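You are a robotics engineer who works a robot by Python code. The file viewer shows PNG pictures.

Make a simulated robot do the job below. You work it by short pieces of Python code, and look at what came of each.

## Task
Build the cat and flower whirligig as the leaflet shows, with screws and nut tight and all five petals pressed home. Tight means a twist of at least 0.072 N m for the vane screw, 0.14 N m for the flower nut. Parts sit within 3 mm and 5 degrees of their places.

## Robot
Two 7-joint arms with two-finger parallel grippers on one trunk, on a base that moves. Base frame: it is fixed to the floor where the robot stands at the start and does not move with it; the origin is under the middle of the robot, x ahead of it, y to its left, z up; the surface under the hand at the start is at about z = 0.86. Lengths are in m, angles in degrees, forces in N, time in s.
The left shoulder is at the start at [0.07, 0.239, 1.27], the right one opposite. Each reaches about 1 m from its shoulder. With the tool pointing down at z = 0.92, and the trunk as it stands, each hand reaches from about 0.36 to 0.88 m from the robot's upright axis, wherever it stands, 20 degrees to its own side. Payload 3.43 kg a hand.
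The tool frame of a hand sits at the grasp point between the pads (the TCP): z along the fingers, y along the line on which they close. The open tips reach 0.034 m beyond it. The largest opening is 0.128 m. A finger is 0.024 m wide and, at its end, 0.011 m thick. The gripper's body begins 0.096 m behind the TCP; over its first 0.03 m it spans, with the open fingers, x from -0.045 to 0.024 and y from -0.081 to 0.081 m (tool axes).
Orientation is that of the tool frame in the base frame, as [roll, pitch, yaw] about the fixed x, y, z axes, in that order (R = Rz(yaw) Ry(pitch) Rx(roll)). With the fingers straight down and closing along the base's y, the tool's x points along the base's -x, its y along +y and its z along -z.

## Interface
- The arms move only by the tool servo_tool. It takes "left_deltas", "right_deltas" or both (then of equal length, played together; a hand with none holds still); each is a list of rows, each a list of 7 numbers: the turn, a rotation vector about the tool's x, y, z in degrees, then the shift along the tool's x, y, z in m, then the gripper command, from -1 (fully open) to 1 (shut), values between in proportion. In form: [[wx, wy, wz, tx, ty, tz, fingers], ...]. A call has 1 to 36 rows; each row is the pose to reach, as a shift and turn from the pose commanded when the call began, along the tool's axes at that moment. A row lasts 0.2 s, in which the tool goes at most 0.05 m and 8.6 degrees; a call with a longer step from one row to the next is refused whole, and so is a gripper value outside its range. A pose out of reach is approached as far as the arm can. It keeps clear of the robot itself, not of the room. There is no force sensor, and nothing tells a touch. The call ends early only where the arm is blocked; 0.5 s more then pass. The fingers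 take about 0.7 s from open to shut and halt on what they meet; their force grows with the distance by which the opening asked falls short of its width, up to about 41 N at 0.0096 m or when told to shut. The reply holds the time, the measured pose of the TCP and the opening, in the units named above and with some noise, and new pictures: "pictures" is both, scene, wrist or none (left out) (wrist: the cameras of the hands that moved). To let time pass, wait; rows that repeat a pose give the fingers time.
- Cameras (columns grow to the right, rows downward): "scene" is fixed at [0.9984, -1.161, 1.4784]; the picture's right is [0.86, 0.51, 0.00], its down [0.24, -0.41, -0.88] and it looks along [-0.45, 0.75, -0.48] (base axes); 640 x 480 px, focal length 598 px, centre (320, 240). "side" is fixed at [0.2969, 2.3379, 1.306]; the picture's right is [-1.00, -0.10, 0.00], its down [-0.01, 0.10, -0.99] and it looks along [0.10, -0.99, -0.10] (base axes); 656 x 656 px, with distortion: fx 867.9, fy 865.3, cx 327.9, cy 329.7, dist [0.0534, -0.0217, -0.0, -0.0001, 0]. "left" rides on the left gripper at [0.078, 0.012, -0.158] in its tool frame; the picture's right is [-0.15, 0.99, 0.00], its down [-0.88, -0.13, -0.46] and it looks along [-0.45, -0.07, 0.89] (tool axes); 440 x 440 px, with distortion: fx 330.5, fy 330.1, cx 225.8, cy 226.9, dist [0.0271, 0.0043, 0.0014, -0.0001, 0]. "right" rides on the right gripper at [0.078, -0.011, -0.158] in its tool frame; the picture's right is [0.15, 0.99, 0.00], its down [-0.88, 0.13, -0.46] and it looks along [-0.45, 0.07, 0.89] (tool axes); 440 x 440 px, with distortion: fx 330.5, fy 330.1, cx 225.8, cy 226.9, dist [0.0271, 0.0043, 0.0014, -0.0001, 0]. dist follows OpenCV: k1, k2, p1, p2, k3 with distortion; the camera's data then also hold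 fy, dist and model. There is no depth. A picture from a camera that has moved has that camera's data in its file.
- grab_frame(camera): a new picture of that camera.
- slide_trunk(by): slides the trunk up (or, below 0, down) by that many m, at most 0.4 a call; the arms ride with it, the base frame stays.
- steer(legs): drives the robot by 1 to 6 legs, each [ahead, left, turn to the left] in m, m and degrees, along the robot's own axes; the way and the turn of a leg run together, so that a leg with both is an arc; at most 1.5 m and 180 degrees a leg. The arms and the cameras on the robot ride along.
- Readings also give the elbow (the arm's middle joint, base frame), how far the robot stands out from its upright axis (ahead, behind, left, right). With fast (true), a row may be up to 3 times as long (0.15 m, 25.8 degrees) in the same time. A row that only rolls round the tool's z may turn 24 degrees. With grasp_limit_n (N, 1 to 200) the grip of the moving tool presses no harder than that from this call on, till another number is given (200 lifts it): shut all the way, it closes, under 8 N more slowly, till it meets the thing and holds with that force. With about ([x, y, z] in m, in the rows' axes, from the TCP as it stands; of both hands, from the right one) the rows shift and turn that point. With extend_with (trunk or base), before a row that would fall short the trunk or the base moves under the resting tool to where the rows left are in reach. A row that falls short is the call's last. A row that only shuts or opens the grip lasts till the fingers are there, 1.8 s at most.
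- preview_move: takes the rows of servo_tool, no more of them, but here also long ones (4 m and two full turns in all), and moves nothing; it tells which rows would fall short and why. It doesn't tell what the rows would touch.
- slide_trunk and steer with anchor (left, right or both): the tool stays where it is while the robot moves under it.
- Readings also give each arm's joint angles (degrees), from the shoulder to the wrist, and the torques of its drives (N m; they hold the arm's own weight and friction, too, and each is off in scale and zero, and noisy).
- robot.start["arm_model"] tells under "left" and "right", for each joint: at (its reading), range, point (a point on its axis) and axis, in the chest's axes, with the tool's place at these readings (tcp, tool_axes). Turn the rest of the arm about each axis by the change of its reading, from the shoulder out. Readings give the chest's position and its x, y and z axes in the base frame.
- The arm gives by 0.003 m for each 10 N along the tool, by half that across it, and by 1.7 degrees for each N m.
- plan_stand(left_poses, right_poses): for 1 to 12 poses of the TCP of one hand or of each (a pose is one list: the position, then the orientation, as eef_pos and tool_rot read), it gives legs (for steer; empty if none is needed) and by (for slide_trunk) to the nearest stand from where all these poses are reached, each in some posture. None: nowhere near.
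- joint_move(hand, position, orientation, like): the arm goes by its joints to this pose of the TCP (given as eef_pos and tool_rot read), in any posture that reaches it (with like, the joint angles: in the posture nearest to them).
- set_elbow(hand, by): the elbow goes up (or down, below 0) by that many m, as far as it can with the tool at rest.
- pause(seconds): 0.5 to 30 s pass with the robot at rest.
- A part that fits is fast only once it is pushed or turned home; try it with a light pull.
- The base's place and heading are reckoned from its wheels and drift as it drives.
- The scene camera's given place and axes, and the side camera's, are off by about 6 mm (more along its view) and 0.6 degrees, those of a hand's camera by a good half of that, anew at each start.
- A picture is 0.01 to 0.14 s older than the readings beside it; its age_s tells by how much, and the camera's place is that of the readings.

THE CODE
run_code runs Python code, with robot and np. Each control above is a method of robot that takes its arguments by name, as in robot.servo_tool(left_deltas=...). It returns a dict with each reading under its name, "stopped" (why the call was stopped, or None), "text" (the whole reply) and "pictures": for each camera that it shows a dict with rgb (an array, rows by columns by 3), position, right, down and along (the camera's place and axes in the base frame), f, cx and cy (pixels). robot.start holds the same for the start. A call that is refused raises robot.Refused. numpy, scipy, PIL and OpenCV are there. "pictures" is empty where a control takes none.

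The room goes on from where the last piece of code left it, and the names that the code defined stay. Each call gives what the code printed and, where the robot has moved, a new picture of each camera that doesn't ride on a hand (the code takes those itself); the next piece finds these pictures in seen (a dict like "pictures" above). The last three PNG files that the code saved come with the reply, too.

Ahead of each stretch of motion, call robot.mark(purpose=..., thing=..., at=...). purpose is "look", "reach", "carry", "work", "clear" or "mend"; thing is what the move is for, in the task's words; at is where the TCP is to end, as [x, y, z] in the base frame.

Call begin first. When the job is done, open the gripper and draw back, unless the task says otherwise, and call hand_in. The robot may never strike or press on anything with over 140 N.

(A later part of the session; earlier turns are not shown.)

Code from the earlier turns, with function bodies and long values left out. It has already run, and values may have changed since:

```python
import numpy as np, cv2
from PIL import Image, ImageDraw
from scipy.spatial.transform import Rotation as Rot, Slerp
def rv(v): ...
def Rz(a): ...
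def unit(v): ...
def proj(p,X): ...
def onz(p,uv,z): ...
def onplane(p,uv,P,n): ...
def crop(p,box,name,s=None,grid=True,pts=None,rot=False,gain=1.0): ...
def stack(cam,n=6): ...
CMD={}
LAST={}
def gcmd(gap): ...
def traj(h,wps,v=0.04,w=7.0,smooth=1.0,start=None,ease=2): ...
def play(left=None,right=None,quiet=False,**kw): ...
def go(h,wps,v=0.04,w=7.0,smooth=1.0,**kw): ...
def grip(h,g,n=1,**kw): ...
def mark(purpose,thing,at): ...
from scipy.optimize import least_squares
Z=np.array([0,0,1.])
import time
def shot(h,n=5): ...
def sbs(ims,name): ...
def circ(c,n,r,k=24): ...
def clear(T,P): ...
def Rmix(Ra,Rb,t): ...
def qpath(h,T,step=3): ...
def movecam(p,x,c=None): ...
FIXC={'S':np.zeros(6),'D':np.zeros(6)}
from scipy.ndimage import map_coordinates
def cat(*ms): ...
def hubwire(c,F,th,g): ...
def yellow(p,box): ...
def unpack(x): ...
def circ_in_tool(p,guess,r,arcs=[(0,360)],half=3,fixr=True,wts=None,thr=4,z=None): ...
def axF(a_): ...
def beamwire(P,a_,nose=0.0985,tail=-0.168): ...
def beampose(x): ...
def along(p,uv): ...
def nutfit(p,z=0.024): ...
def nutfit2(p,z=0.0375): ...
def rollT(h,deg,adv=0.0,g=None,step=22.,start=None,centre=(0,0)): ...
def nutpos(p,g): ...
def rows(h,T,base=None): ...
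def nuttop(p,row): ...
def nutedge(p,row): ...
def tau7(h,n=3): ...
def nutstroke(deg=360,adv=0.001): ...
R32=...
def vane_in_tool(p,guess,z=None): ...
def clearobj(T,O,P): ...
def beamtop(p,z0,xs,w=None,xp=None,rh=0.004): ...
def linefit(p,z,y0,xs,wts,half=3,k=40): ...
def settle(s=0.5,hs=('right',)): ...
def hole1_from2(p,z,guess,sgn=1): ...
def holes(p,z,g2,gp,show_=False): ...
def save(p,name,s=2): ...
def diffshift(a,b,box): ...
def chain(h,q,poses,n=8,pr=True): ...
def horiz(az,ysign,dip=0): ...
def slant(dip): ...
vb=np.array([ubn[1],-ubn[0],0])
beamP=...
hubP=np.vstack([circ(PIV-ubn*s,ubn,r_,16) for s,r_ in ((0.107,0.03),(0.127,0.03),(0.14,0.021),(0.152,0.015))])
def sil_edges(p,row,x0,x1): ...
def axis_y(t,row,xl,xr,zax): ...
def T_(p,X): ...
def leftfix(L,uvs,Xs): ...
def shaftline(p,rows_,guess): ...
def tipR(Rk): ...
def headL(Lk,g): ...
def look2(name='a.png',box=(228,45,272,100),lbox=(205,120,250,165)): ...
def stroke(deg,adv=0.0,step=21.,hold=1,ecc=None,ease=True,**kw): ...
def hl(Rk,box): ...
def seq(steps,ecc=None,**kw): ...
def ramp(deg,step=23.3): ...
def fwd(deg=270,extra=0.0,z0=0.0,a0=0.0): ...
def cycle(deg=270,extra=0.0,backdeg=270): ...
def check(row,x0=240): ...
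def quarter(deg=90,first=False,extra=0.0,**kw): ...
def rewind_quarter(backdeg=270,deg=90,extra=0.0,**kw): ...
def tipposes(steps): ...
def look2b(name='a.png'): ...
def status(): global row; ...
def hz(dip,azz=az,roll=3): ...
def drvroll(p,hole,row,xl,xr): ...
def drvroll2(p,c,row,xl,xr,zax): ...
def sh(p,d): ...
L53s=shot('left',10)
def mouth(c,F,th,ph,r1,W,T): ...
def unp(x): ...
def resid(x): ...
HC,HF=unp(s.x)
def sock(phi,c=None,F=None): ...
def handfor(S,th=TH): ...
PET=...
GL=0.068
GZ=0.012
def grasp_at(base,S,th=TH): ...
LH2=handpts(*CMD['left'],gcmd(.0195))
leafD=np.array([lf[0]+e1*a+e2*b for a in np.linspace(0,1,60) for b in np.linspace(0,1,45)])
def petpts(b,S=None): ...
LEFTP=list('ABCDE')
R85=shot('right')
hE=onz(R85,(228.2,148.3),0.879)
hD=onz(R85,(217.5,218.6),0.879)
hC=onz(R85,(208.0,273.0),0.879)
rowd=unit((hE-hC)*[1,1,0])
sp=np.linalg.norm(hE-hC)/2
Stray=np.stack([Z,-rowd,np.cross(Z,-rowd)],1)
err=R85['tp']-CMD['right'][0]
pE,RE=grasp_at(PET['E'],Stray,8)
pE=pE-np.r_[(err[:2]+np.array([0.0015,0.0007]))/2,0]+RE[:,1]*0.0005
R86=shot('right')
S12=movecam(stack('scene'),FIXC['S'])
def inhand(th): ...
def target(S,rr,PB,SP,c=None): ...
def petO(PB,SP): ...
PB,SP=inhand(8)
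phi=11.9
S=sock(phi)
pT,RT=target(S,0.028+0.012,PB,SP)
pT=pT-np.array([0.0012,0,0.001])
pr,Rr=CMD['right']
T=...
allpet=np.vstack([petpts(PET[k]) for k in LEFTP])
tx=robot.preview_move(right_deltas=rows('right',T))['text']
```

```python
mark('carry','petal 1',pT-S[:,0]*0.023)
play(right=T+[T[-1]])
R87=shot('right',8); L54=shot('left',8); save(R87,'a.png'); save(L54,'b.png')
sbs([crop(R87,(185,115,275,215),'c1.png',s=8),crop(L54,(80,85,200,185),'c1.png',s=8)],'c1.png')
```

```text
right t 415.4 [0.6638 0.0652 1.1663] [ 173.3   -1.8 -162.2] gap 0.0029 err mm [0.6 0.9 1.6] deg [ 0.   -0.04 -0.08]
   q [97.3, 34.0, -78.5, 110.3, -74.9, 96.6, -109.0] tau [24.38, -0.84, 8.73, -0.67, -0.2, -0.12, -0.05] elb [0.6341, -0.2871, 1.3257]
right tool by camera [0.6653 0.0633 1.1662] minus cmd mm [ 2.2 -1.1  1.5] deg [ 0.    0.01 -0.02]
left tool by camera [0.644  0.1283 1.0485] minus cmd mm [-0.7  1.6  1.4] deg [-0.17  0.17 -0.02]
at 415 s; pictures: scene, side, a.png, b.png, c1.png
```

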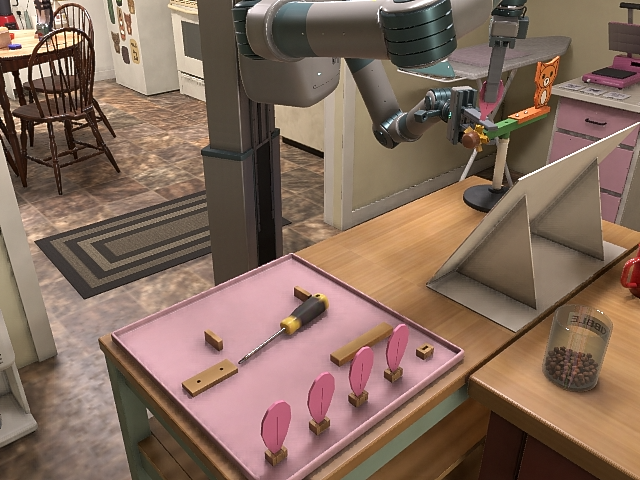

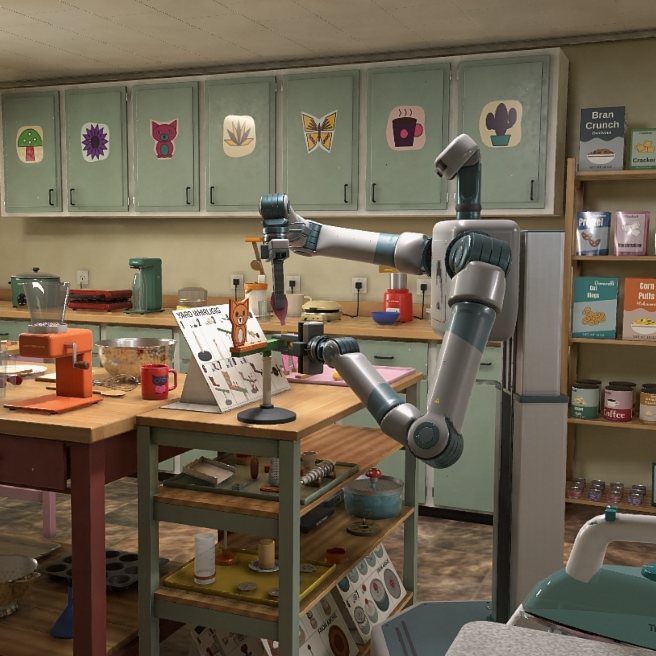

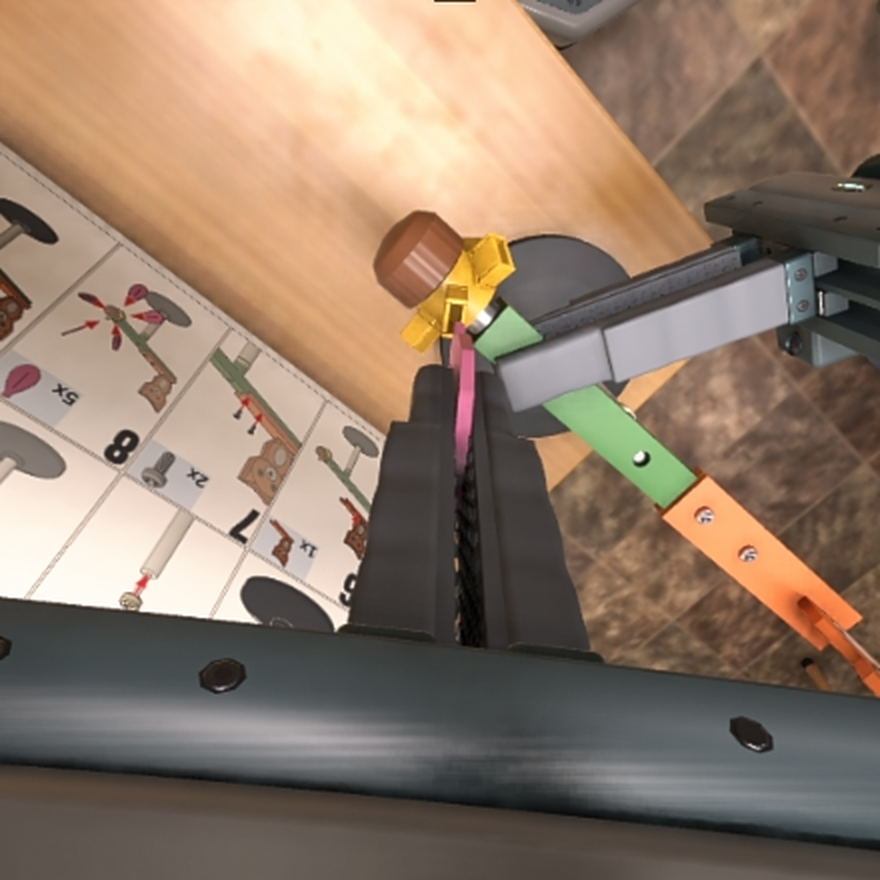

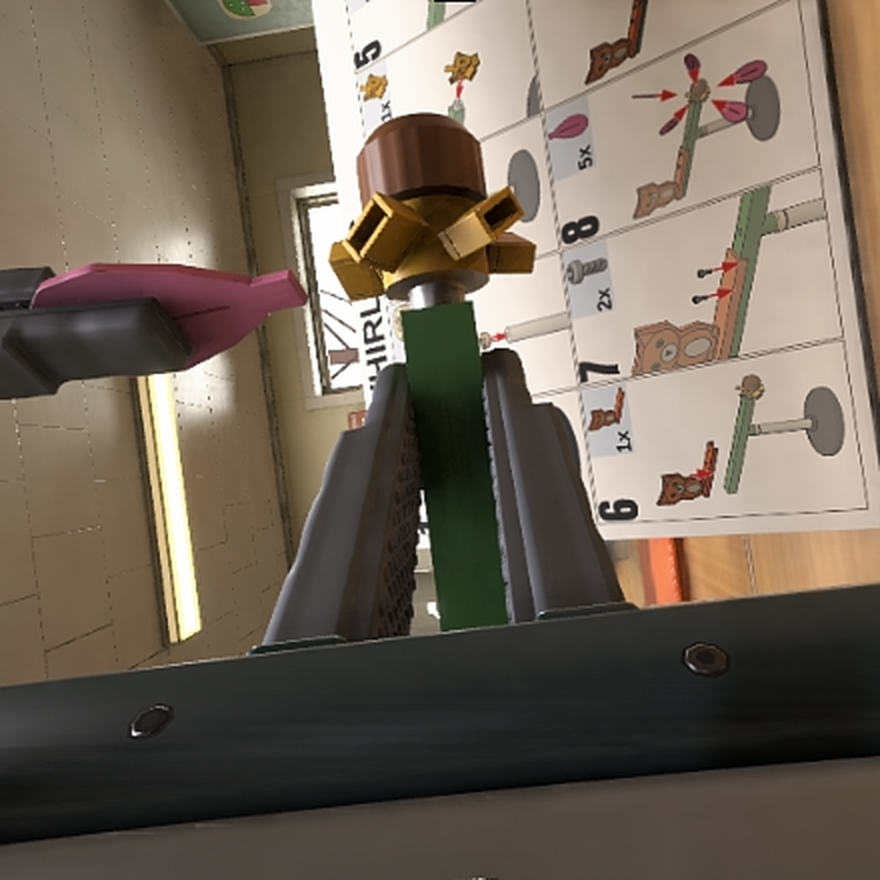

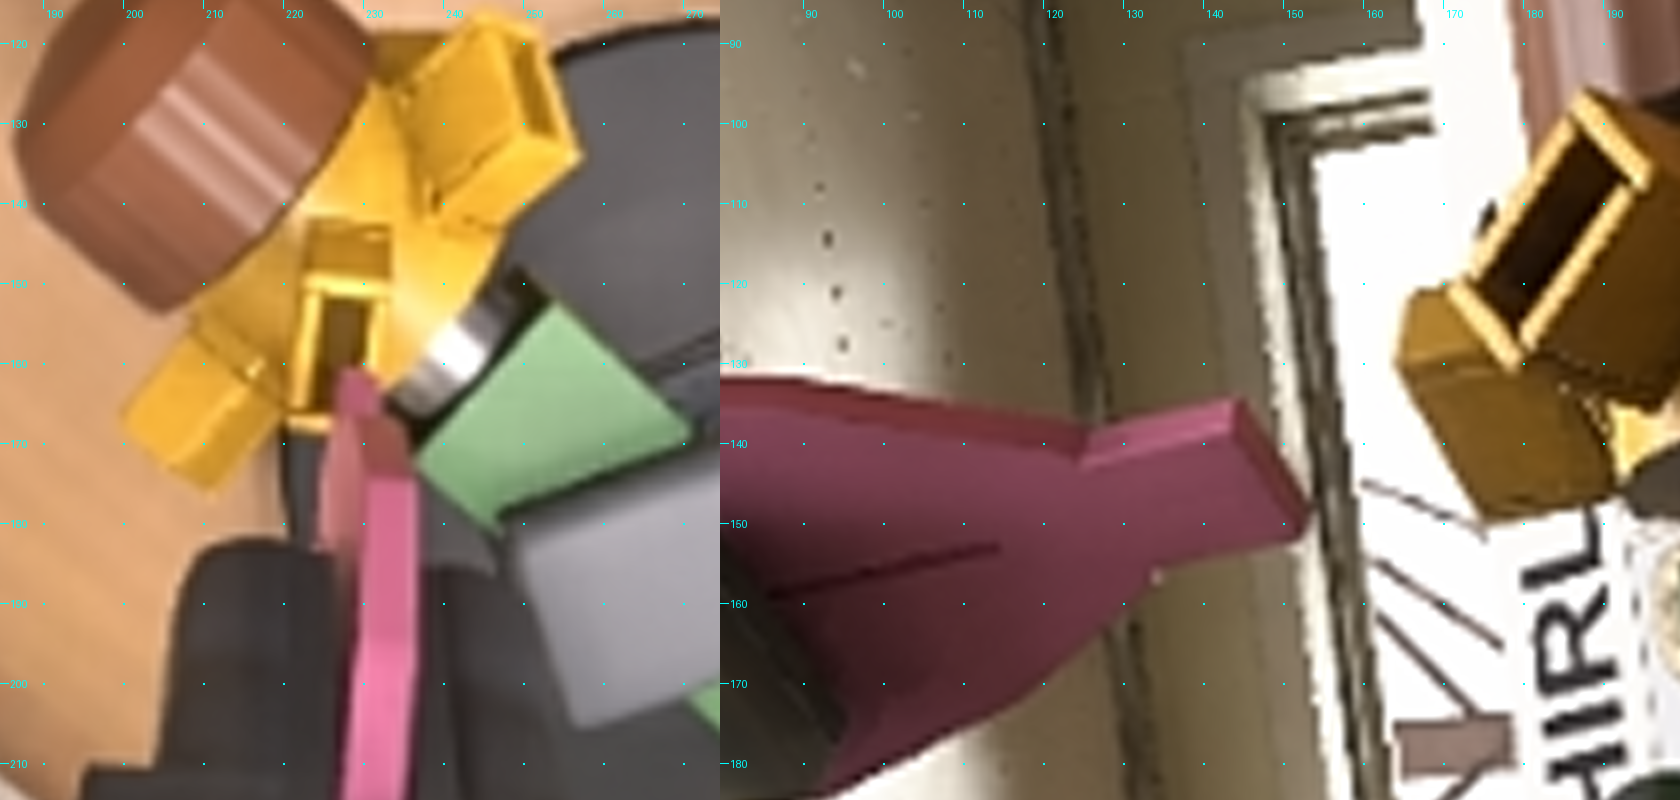

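```python
a=crop(R87,(212,138,244,182),'a.png',s=22); b=crop(L54,(108,115,182,165),'b.png',s=13,gain=1.2)
```

```text
at 415 s; pictures: a.png, b.png
```

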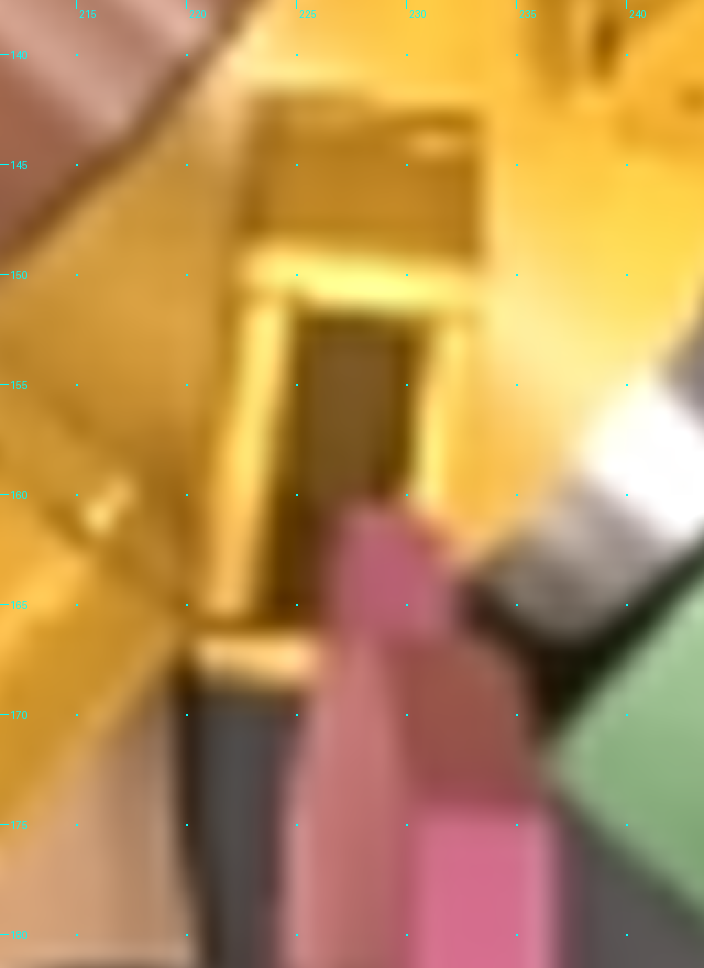

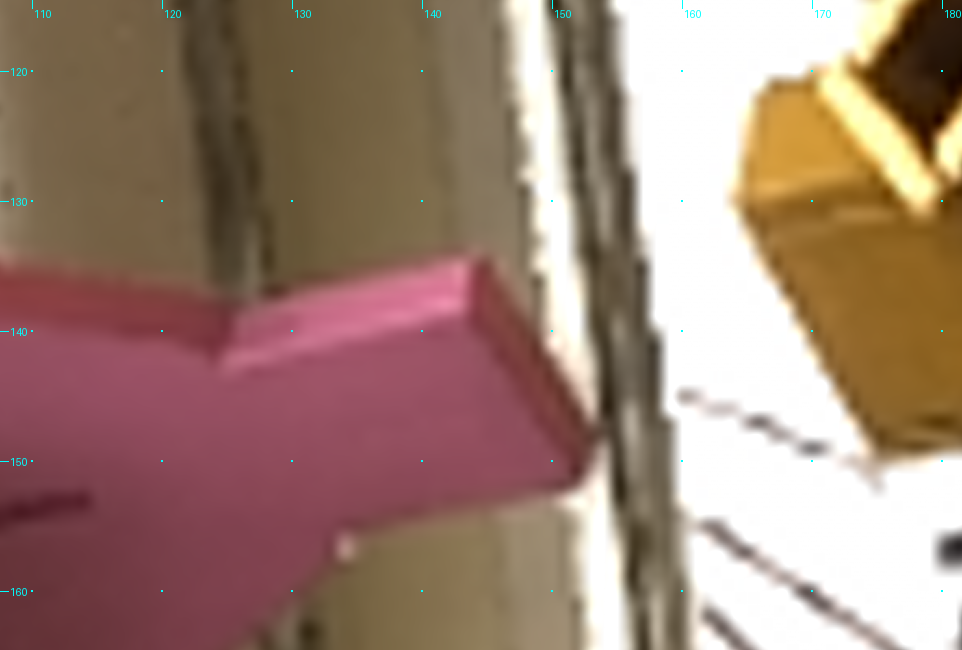

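```python
LREF=dict(L53s)
def lcam(Lk): q=dict(LREF); q['rgb']=Lk['rgb']; return q
def rcam(Rk,d,w=(0,0,0)):
    Q=rv(np.radians(w)); q=dict(Rk); c=Rk['tp']
    q['position']=c+Q@(Rk['position']-c)+d; q['tp']=c+d; q['tR']=Q@Rk['tR']
    for k in ('right','down','along'): q[k]=Q@Rk[k]
    return q
def petpose(PB,SP,dr,dw,dn,da):
    S_=SP@Rz(da); return PB+SP@np.array([dr,dw,dn]),S_
SG={'r1':0.0281,'W':0.0151,'T':0.0080,'w':0.0115,'t':0.0048}
PG={'w':0.0107,'t':0.004,'l':0.012,'v':0.022}
def spt(c,phi,r,w,n): return c+sock(phi)@np.array([r,w,n])
print('n dir',S[:,2],'tool y',RT[:,1])
def res_(x,ret=False):
    d=x[:3]; phi_=x[3]; pb,sp=petpose(PB,SP,*x[4:8]); sw,st,sl,vl=x[8:12]
    Rq=rcam(R87,d); Lq=lcam(L54); pw=Rq['tp']+Rq['tR']@pb; Sw=Rq['tR']@sp
    P_=lambda r,w,n: pw+Sw@np.array([r,w,n])
    o=[]
    for X,uv in ((P_(0,-sw/2,st/2),(143.2,138.7)),(P_(0,sw/2,st/2),(151.7,151.7)),(P_(0,-sw/2,-st/2),(144.6,134.1)),(P_(0,sw/2,-st/2),(153.6,147.8)),(P_(sl,-sw/2,st/2),(124.3,143.0)),(P_(sl,sw/2,st/2),(133.2,155.8)),(P_(sl,-sw/2,-st/2),(125.8,138.0)),(P_(vl,0,st/2),(114.4,152.9))):
        o+=list(proj(Lq,X)[0]-uv)
    for X,uv in ((spt(HC,phi_,SG['r1'],-SG['w']/2,-SG['t']/2),(224.7,151.3)),(spt(HC,phi_,SG['r1'],-SG['w']/2,SG['t']/2),(231.1,151.9)),(spt(HC,phi_,SG['r1'],SG['w']/2,-SG['t']/2),(222.8,166.2)),(spt(HC,phi_,SG['r1'],-SG['W']/2,-SG['T']/2),(222.7,148.7)),(spt(HC,phi_,SG['r1'],-SG['W']/2,SG['T']/2),(233.3,149.6)),(spt(HC,phi_,SG['r1'],SG['W']/2,-SG['T']/2),(220.3,168.2)),(P_(0,-sw/2,-st/2),(226.6,160.3)),(P_(0,-sw/2,st/2),(232.0,161.0))):
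        o+=list(proj(Rq,X)[0]-uv)
    o+=[(phi_-11.9)/0.3*0.3,x[6]/0.0004*0.3,x[4]/0.001*0.3,x[2]/0.002*0.3]
    if ret: return pw,Sw,Rq
    return np.array(o)
x0=np.array([0,0,0,11.9,0,0,0,0,0.0107,0.004,0.012,0.022])
s=least_squares(res_,x0,x_scale=[.001]*3+[1]+[.001]*3+[1]+[.001]*4); print(np.round(s.x,4)); print(np.round(s.fun,1))
pw,Sw,Rq=res_(s.x,True); S=sock(s.x[3])
print('stem in socket frame (r,w,n)',S.T@(pw-HC),'rot deg',np.degrees(Rot.from_matrix(S.T@Sw).as_rotvec()))
```

```text
n dir [-0.3013  0.9464  0.1168] tool y [-0.3013  0.9464  0.1168]
[-0.0016  0.0027  0.001  11.7183  0.0011  0.0005 -0.0003 -0.1208  0.0105  0.004   0.0126  0.0227]
[ 0.2 -0.2  0.3  0.3  0.1 -0.2 -0.5 -0.4 -0.1 -0.1  0.3  0.1 -0.1  0.3 -0.  -0.2 -0.   0.1 -0.1  0.4 -0.3 -0.8  0.2  0.1  0.2  0.8 -0.2 -1.   0.1  0.1  0.2
  0.2 -0.2 -0.2  0.3  0.2]
stem in socket frame (r,w,n) [0.0425 0.0003 0.0015] rot deg [-0.0164  0.11    0.0318]
at 415 s; pictures: none, as the robot has not moved
```

```python
from scipy.spatial import ConvexHull
pw,Sw,Rq=res_(s.x,True); PB,SP=petpose(PB,SP,*s.x[4:8]); Lq=lcam(L54)
crop(L54,(5,120,160,200),'a.png',s=6,gain=1.6)
def inpet(uv,n): 
    X=onplane(Lq,uv,pw+Sw[:,2]*n,Sw[:,2]); return np.round(Sw.T@(X-pw),4)
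for uv,n in (((124.3,143),.002),((133.2,155.8),.002),((116,171.8),.002),((93,183.5),.002),((86,136),.002),((45,136.5),.002),((25,146),.002),((16,153.5),.002),((86,131.5),-.002),((43,131.8),-.002),((22,141),-.002)): print(uv,inpet(uv,n))
# outline of a petal seen face-on by the right camera earlier
Pe=PET['D']; 
for uv in ((359,120.3),(370,128),(375.5,146),(373,166),(364.5,184),(352,191),(339,182.5),(329,156),(326.7,138),(333,128.5),(346,122.5)):
    X=onplane(R32,uv,Pe+Stray[:,2]*(-0.002)*np.sign(Stray[:,2]@vb),Stray[:,2]); print(uv,np.round(Stray.T@(X-Pe),4))
```

```text
(124.3, 143) [ 0.0126 -0.0052  0.002 ]
(133.2, 155.8) [0.0127 0.0051 0.002 ]
(116, 171.8) [0.0309 0.0147 0.002 ]
(93, 183.5) [0.0527 0.0207 0.002 ]
(86, 136) [ 0.0315 -0.0154  0.002 ]
(45, 136.5) [ 0.0552 -0.0212  0.002 ]
(25, 146) [ 0.0724 -0.0182  0.002 ]
(16, 153.5) [ 0.0826 -0.0147  0.002 ]
(86, 131.5) [ 0.0327 -0.0157 -0.002 ]
(43, 131.8) [ 0.0577 -0.0219 -0.002 ]
(22, 141) [ 0.0754 -0.0194 -0.002 ]
(359, 120.3) [ 0.0634 -0.0203 -0.002 ]
(370, 128) [ 0.0833 -0.0188 -0.002 ]
(375.5, 146) [ 0.0981 -0.0112 -0.002 ]
(373, 166) [ 0.1036 -0.0008 -0.002 ]
(364.5, 184) [ 0.1013  0.0111 -0.002 ]
(352, 191) [ 0.0882  0.0205 -0.002 ]
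(339, 182.5) [ 0.0634  0.0232 -0.002 ]
(329, 156) [ 0.0273  0.0132 -0.002 ]
(326.7, 138) [ 0.0093  0.0024 -0.002 ]
(333, 128.5) [ 0.018  -0.0069 -0.002 ]
(346, 122.5) [ 0.0417 -0.0154 -0.002 ]
at 415 s; pictures: a.png
```

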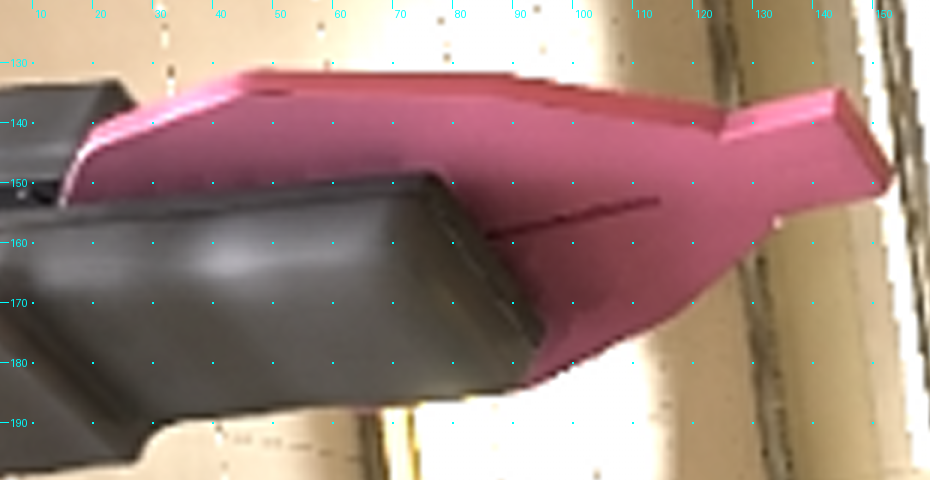

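```python
OUT=[(0.0126,0.00525),(0.0315,0.0152),(0.056,0.0213),(0.076,0.019),(0.090,0.011),(0.097,0.0)]
SG={'r1':0.0281,'W':0.0152,'T':0.0081,'w':0.0117,'t':0.0048}
def hull(P): return ConvexHull(P).equations
def box8(o,F,lo,hi): return np.array([o+F@np.array([a,b,c]) for a in (lo[0],hi[0]) for b in (lo[1],hi[1]) for c in (lo[2],hi[2])])
def petal_solids(o,F):
    bl=np.array([o+F@np.array([r,sg*w,n]) for r,w in OUT for sg in (-1,1) for n in (-.002,.002)])
    return [hull(bl),hull(box8(o,F,(0,-.00525,-.002),(.0126,.00525,.002)))]
def petal_segs(o,F,full=True):
    P_=lambda r,w,n: o+F@np.array([r,w,n]); G=[]
    for n in (-.002,.002):
        G.append((P_(0,-.00525,n),P_(0,.00525,n)))
        for sg in (-1,1):
            pts=[(0,.00525)]+OUT[:(3 if full else 2)]
            G+=[(P_(a[0],sg*a[1],n),P_(b[0],sg*b[1],n)) for a,b in zip(pts,pts[1:])]
    for sg in (-1,1): G.append((P_(0,sg*.00525,-.002),P_(0,sg*.00525,.002)))
    return G
def hub_segs(phi,filled=()):
    G=[]
    for k in range(5):
        S_=sock(phi+72*k); P_=lambda r,w,n: HC+S_@np.array([r,w,n]); cs=((1,1),(1,-1),(-1,-1),(-1,1))
        for i in range(4):
            a,b=cs[i],cs[(i+1)%4]
            G.append((P_(SG['r1'],a[0]*SG['W']/2,a[1]*SG['T']/2),P_(SG['r1'],b[0]*SG['W']/2,b[1]*SG['T']/2)))
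            if k not in filled: G.append((P_(SG['r1'],a[0]*SG['w']/2,a[1]*SG['t']/2),P_(SG['r1'],b[0]*SG['w']/2,b[1]*SG['t']/2)))
            G.append((P_(0.0175,a[0]*SG['W']/2,a[1]*SG['T']/2),P_(SG['r1'],a[0]*SG['W']/2,a[1]*SG['T']/2)))
    return G
RHOME=0.0160
def hub_solids(phi,filled=()):
    H=[hull(box8(HC,sock(phi+72*k),(0.012,-SG['W']/2,-SG['T']/2),(SG['r1'],SG['W']/2,SG['T']/2))) for k in range(5)]
    ax=HF[:,2]
    H.append(hull(np.vstack([circ(HC+ax*a,ax,0.015) for a in (-.01,.01)])))
    H.append(hull(np.vstack([circ(HC+ax*a,ax,r_) for a,r_ in ((.0105,.018),(.029,.018),(.035,.012))])))
    H.append(hull(box8(HC,HF,(-.01,-.0112,-.3),(.01,.0112,-.0185))))
    for k in filled: S_=sock(phi+72*k); H+=petal_solids(HC+S_[:,0]*RHOME,S_)
    return H
def finger_solids(p,R,gap):
    H=[]
    for sg in (-1,1):
        a,b=sorted((sg*gap/2,sg*(gap/2+.013))); H.append(hull(box8(p,R,(-.013,a,-.1),(.013,b,.0345))))
    return H
def visible(o,X,sol):
    D=X-o; L=np.linalg.norm(D,axis=1); vis=np.ones(len(X),bool)
    for E in sol:
        n,d=E[:,:3],E[:,3]+0.00015; a=n@o+d; b=D@n.T
        with np.errstate(divide='ignore',invalid='ignore'): t=-a/b
        t0=np.where(b<0,t,-np.inf).max(1); t1=np.where(b>0,t,np.inf).min(1)
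        vis&=~((t0<t1)&(t0<1)&(t1>0))
    return vis
def edgefind(p,uv,nr,half):
    im=p['rgb'].astype(float); ts=np.arange(-half-0.75,half+0.76,0.25)
    tg=np.c_[-nr[:,1],nr[:,0]]; prof=0
    for o in (-0.6,0,0.6):
        Q=uv[:,None]+ts[None,:,None]*nr[:,None]+o*tg[:,None]
        prof=prof+np.stack([map_coordinates(im[:,:,c],[Q[...,1],Q[...,0]],order=3,mode='nearest',prefilter=True) for c in range(3)],-1)/3
    g=np.linalg.norm(prof[:,4:]-prof[:,:-4],axis=2); tt=ts[2:-2]
    i=np.clip(g.argmax(1),1,len(tt)-2); k=np.arange(len(uv)); a,b,c=g[k,i-1],g[k,i],g[k,i+1]
    ok=(b>=a)&(b>=c)&(b>14)
    return tt[i]+0.25*0.5*(a-c)/np.minimum(a-2*b+c,-1e-6),ok,b
def fit2(Lk,Rk,x0,PB,SP,filled=(),halves=(3,2,1.3,1.0),fixpet=False,draw=None,usepet=True):
    """x: right cam shift 0:3, phi 3, petal dr,dw,da 4:7, left cam shift 7:10, right rot 10:13"""
    def scene(x):
        Lq=lcam(Lk); Lq['position']=Lq['position']+x[7:10]
        Rq=rcam(Rk,x[:3],x[10:13]) if Rk is not None else None
        G=hub_segs(x[3],filled)
        for k in filled: S_=sock(x[3]+72*k); G+=petal_segs(HC+S_[:,0]*RHOME,S_)
        pw=Sw=None
        if usepet:
            pb,sp=petpose(PB,SP,x[4],x[5],0,x[6]); pw=Rq['tp']+Rq['tR']@pb; Sw=Rq['tR']@sp; G+=petal_segs(pw,Sw)
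        return Lq,Rq,np.array(G),pw,Sw
    x=np.array(x0,float); sig=np.r_[[.003]*3,5,([.00005,.00005,.02] if fixpet else [.0015,.002,1.5]),.0007,.0007,.0005,[.15]*3]; xc=x.copy(); xc[:3]=0; xc[7:]=0
    for half in halves:
        Lq,Rq,G,pw,Sw=scene(x); sol=hub_solids(x[3],filled)+finger_solids(LREF['tp'],LREF['tR'],.0195)
        if usepet: sol+=petal_solids(pw,Sw)+finger_solids(Rq['tp'],Rq['tR'],.004)
        data=[]
        for ci,cam in enumerate((Lq,Rq)):
            if cam is None: continue
            A=proj(cam,G[:,0]); B=proj(cam,G[:,1]); ln=np.linalg.norm(B-A,axis=1); idx=[];tt=[]
            for j in range(len(G)):
                if ln[j]>3.5:
                    m=int(min(max(ln[j]/1.5,1),14)); e=1.2/ln[j]; idx+=[j]*m; tt+=list(np.linspace(e,1-e,m+2)[1:-1])
            idx=np.array(idx); tt=np.array(tt); X=G[idx,0]*(1-tt[:,None])+G[idx,1]*tt[:,None]; uv=proj(cam,X)
            v=visible(cam['position'],X,sol)&(uv.min(1)>4)&(uv.max(1)<435)&(uv[:,1]<295); idx,tt,uv=idx[v],tt[v],uv[v]
            d=(B-A)[idx]/ln[idx,None]; nr=np.c_[-d[:,1],d[:,0]]
            o,ok,st=edgefind(cam,uv,nr,half); data.append((ci,idx[ok],tt[ok],(uv+o[:,None]*nr)[ok],nr[ok],uv))
        def f(x):
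            Lq,Rq,G,_,_=scene(x); o=[]
            for ci,idx,tt,q,nr,_ in data:
                X=G[idx,0]*(1-tt[:,None])+G[idx,1]*tt[:,None]; o.append(((proj((Lq,Rq)[ci],X)-q)*nr).sum(1))
            return np.concatenate(o+[(x-xc)/sig*0.35])
        so=least_squares(f,x,x_scale=sig,loss='soft_l1',f_scale=0.3,max_nfev=12); x=so.x
    Lq,Rq,G,pw,Sw=scene(x); S_=sock(x[3]); out={'x':x,'S':S_,'Rq':Rq,'Lq':Lq,'pw':pw,'Sw':Sw}
    txt='phi %.1f med %.2f n %s '%(x[3],np.median(np.abs(so.fun)),[len(d[1]) for d in data])
    if usepet:
        out['off']=S_.T@(pw-HC); out['rot']=np.degrees(Rot.from_matrix(S_.T@Sw).as_rotvec())
        txt+='stem r,w,n mm %s rot %s inhand %s'%(np.round(out['off']*1e3,2),np.round(out['rot'],2),np.round(x[4:7]*[1e3,1e3,1],2))
    print(txt,'camR',np.round(x[:3]*1e3,1),'camL',np.round(x[7:10]*1e3,1))
    if draw:
        ims=[]
        for (ci,idx,tt,q,nr,uv),cam in zip(data,(Lq,Rq)):
            c=proj(cam,HC+S_[:,0]*0.027)[0]; hw=42 if ci==0 else 32; bx=(int(c[0]-hw),int(c[1]-hw),int(c[0]+hw),int(c[1]+hw)); sc=int(800/2/hw)
            I=crop(cam,bx,draw,s=sc,gain=1.25); D=ImageDraw.Draw(I)
            for u in uv:
                a,b=(u[0]-bx[0]+.5)*sc,(u[1]-bx[1]+.5)*sc; D.ellipse([a-1.5,b-1.5,a+1.5,b+1.5],fill=(0,255,255))
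            ims.append(I)
        sbs(ims,draw)
    return out
x0=np.zeros(13); x0[:3]=s.x[:3]; x0[3]=11.8
t0=time.time(); F1=fit2(L54,R87,x0,PB,SP,draw='a.png',halves=(1.5,1.2,1.0)); print(time.time()-t0)
```

```text
phi 11.6 med 0.23 n [408, 197] stem r,w,n mm [41.65  0.35  1.56] rot [-0.02  0.15 -0.25] inhand [ 3.31 -1.66 -0.34] camR [-0.9  3.5 -3.3] camL [ 0.7 -0.5 -0.1]
1.720726728439331
at 415 s; pictures: a.png
```

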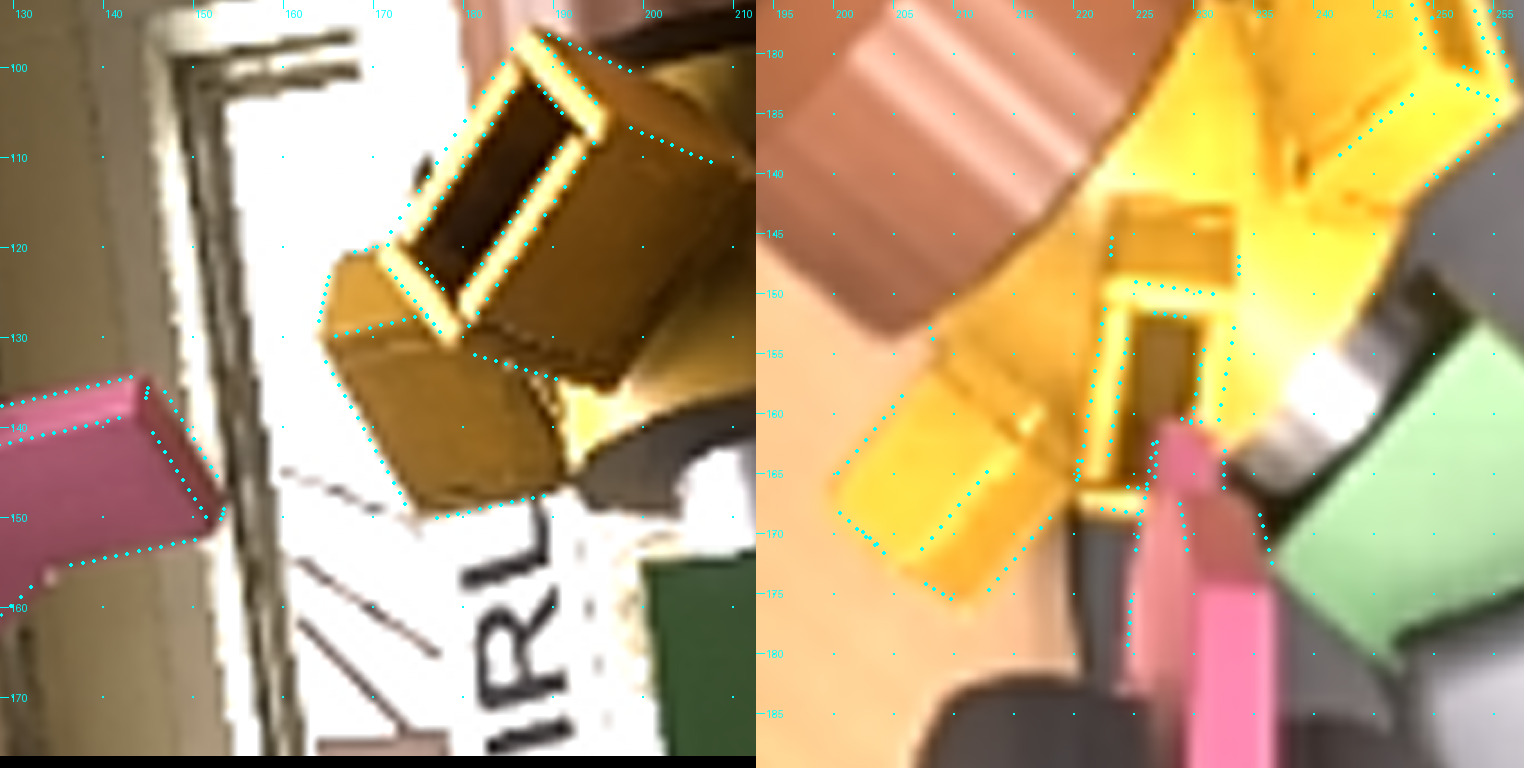

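```python
HC=HC+unit(HC-LREF['position'])*0.0025
SG={'r1':0.0285,'W':0.0154,'T':0.0082,'w':0.0118,'t':0.0049}
x0=np.zeros(13); x0[:3]=s.x[:3]+[0.002,-0.0013,0]; x0[3]=11.7
F1=fit2(L54,R87,x0,PB,SP,halves=(1.5,1.2,1.0))
def correct(F,gap,rot=True,gain=1.0):
    """command pose that brings the stem end to `gap` above the mouth, on the slot's axis"""
    p,R=CMD['right']; S_=F['S']; d=S_@(np.array([SG['r1']+gap,0,0])-F['off'])
    Q=S_@F['Sw'].T if rot else np.eye(3); tip=F['pw']-F['Rq']['tp']
    return p+d+tip-Q@tip,Q@R
p1,R1=correct(F1,0.002,rot=False); pr,Rr=CMD['right']; S=F1['S']; print(p1-pr)
mark('carry','petal 1',p1-S[:,0]*0.014)
T=traj('right',[(p1+S[:,0]*0.005,R1,1,.2),(p1,R1,1,.1)],v=.04); print(len(T))
play(right=T+[T[-1]])
R88=shot('right',6); L55=shot('left',6)
def refit(Lk,Rk,F,PB,SP,**kw):
    x=F['x'].copy(); return fit2(Lk,Rk,x,PB,SP,**kw)
F2=refit(L55,R88,F1,PB,SP,draw='a.png',fixpet=True)
```

```text
phi 11.6 med 0.23 n [408, 205] stem r,w,n mm [41.23  0.4   1.47] rot [-0.02  0.15  0.06] inhand [ 0.23 -0.64 -0.03] camR [ 0.8  1.5 -0.4] camL [ 0.5 -0.4 -0.1]
[-0.002  -0.0009 -0.0106]
5
right t 416.7 [0.6643 0.0624 1.1562] [ 173.4   -1.8 -162.2] gap 0.0029 err mm [ 3.2 -1.   2.1] deg [-0.09 -0.07 -0.07]
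   q [96.3, 34.4, -78.8, 111.3, -75.9, 95.9, -108.7] tau [23.98, -0.37, 9.52, 0.31, -0.19, -0.15, 0.1] elb [0.6336, -0.2894, 1.3166]
right tool by camera [0.6634 0.0631 1.157 ] minus cmd mm [ 2.3 -0.4  2.9] deg [-0.01  0.06 -0.07]
left tool by camera [0.644  0.1283 1.0485] minus cmd mm [-0.7  1.6  1.4] deg [-0.17  0.17 -0.01]
phi 11.5 med 0.23 n [407, 188] stem r,w,n mm [30.23  0.31 -0.89] rot [-0.08  0.26  0.24] inhand [ 0.24 -0.63 -0.03] camR [ 1.2  0.1 -2.1] camL [ 0.7 -0.5 -0.1]
at 417 s; pictures: scene, side, a.png
```

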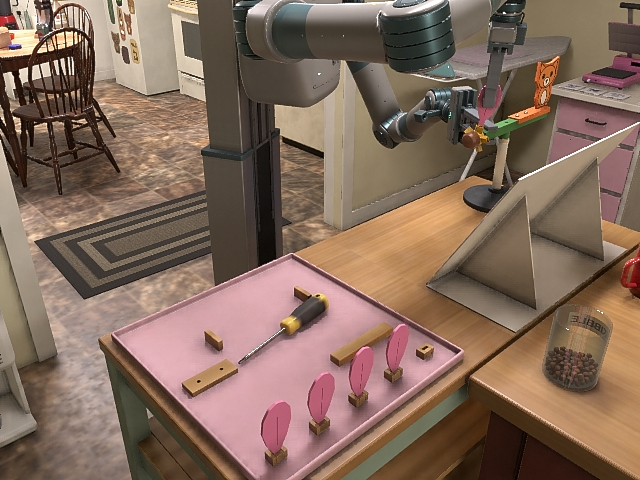

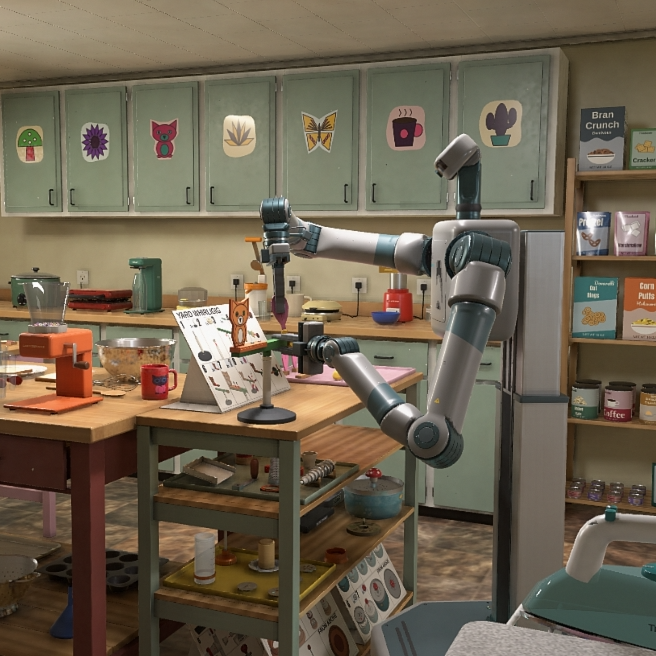

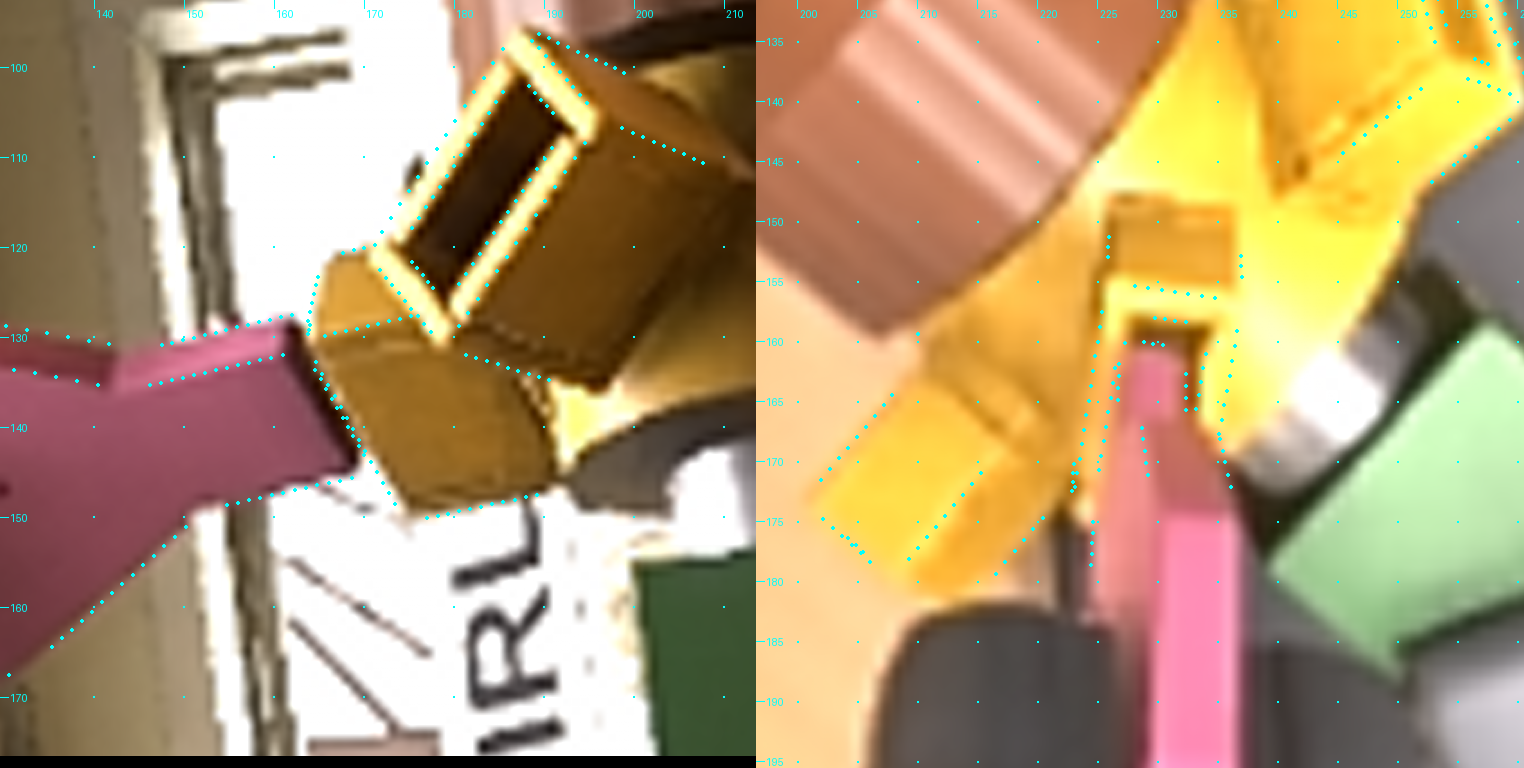

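```python
def trim(F,gap,hold=3,gain=1.0):
    p,R=CMD['right']; S_=F['S']; d=S_@((np.array([SG['r1']+gap,0,0])-F['off'])*[1,gain,gain])
    play(right=[(p+d,R,1)]*hold)
def meas2(F,draw='a.png',**kw):
    Rk=shot('right',5); Lk=shot('left',5)
    kw.setdefault('fixpet',True)
    return refit(Lk,Rk,F,PB,SP,draw=draw,filled=FILLED,**kw)
FILLED=()
trim(F2,0.001)
F3=meas2(F2)
```

```text
right t 417.4 [0.6622 0.0641 1.1543] [ 173.4   -1.8 -162.2] gap 0.0029 err mm [ 1.8 -0.1  0.8] deg [-0.09 -0.07 -0.07]
   q [96.2, 34.4, -78.8, 111.5, -75.9, 95.8, -108.5] tau [24.22, -1.02, 9.86, -0.36, -0.09, -0.14, 0.06] elb [0.6336, -0.2894, 1.3166]
right tool by camera [0.663  0.0635 1.1551] minus cmd mm [ 2.6 -0.7  1.5] deg [-0.06  0.01 -0.01]
left tool by camera [0.644  0.1283 1.0485] minus cmd mm [-0.7  1.6  1.4] deg [-0.17  0.17 -0.01]
phi 11.4 med 0.24 n [393, 188] stem r,w,n mm [28.84 -0.47 -0.14] rot [-0.02  0.21  0.25] inhand [ 0.22 -0.67 -0.03] camR [ 0.4  0.3 -1.4] camL [ 0.8 -0.6 -0.1]
at 417 s; pictures: scene, side, a.png
```

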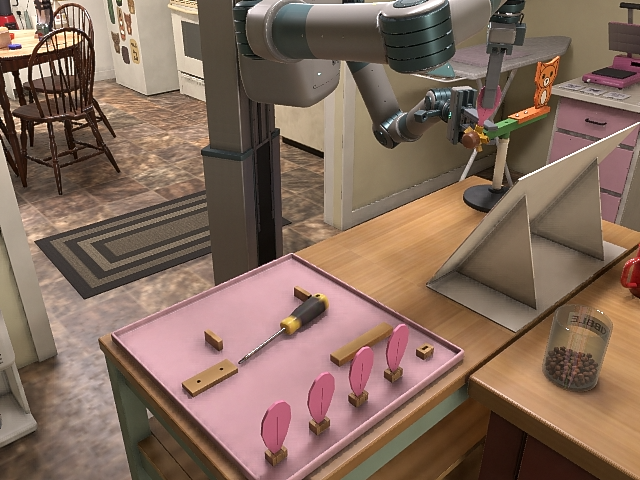

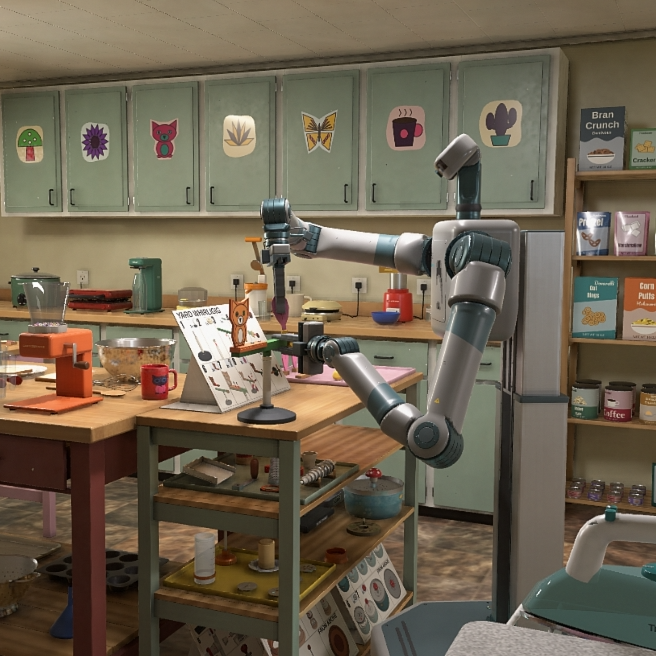

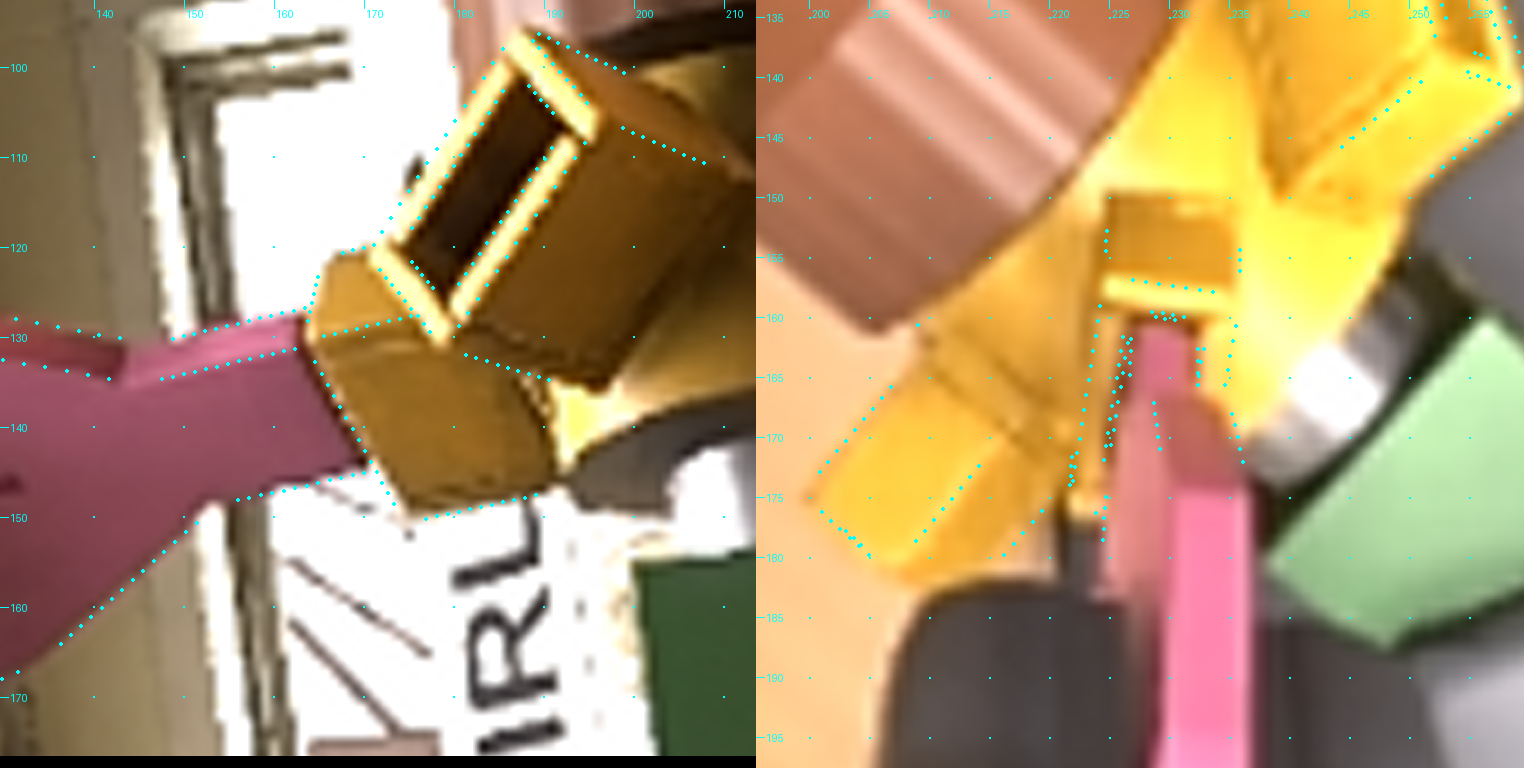

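```python
def feed(F,dist,dw=0,dn=0,step=0.0015,hold=1):
    p,R=CMD['right']; S_=F['S']; n=max(1,int(np.ceil(abs(dist)/step)))
    T=[(p+S_@np.array([-dist*(i+1)/n,dw,dn]),R,1) for i in range(n)]
    return play(right=T+[T[-1]]*hold)
mark('work','petal 1',CMD['right'][0]-F3['S'][:,0]*0.0125)
feed(F3,0.004,dw=0.0004,dn=0.0001,step=0.001)
F4=meas2(F3); print(LAST['r']['left_joint torques'])
```

```text
right t 418.6 [0.6617 0.0652 1.1515] [ 173.3   -1.8 -162.2] gap 0.0029 err mm [1.7 0.5 1.9] deg [ 0.   -0.04 -0.08]
   q [95.8, 34.3, -79.0, 111.7, -76.4, 95.5, -108.3] tau [24.3, -0.65, 9.34, -0.23, -0.24, -0.18, 0.06] elb [0.632, -0.2887, 1.3162]
right tool by camera [0.6615 0.0649 1.1507] minus cmd mm [1.5 0.3 1.2] deg [ 0.05  0.06 -0.07]
left tool by camera [0.644  0.1284 1.0485] minus cmd mm [-0.7  1.7  1.4] deg [-0.15  0.17 -0.02]
phi 10.5 med 0.23 n [389, 172] stem r,w,n mm [24.7   0.26  0.27] rot [-0.06  0.86  1.03] inhand [ 0.23 -0.54 -0.02] camR [ 1.2 -0.4 -1.1] camL [ 0.7 -0.8 -0.1]
[15.91, 1.56, 6.45, 7.05, 0.05, -0.92, 0.43]
at 419 s; pictures: scene, side, a.png
```

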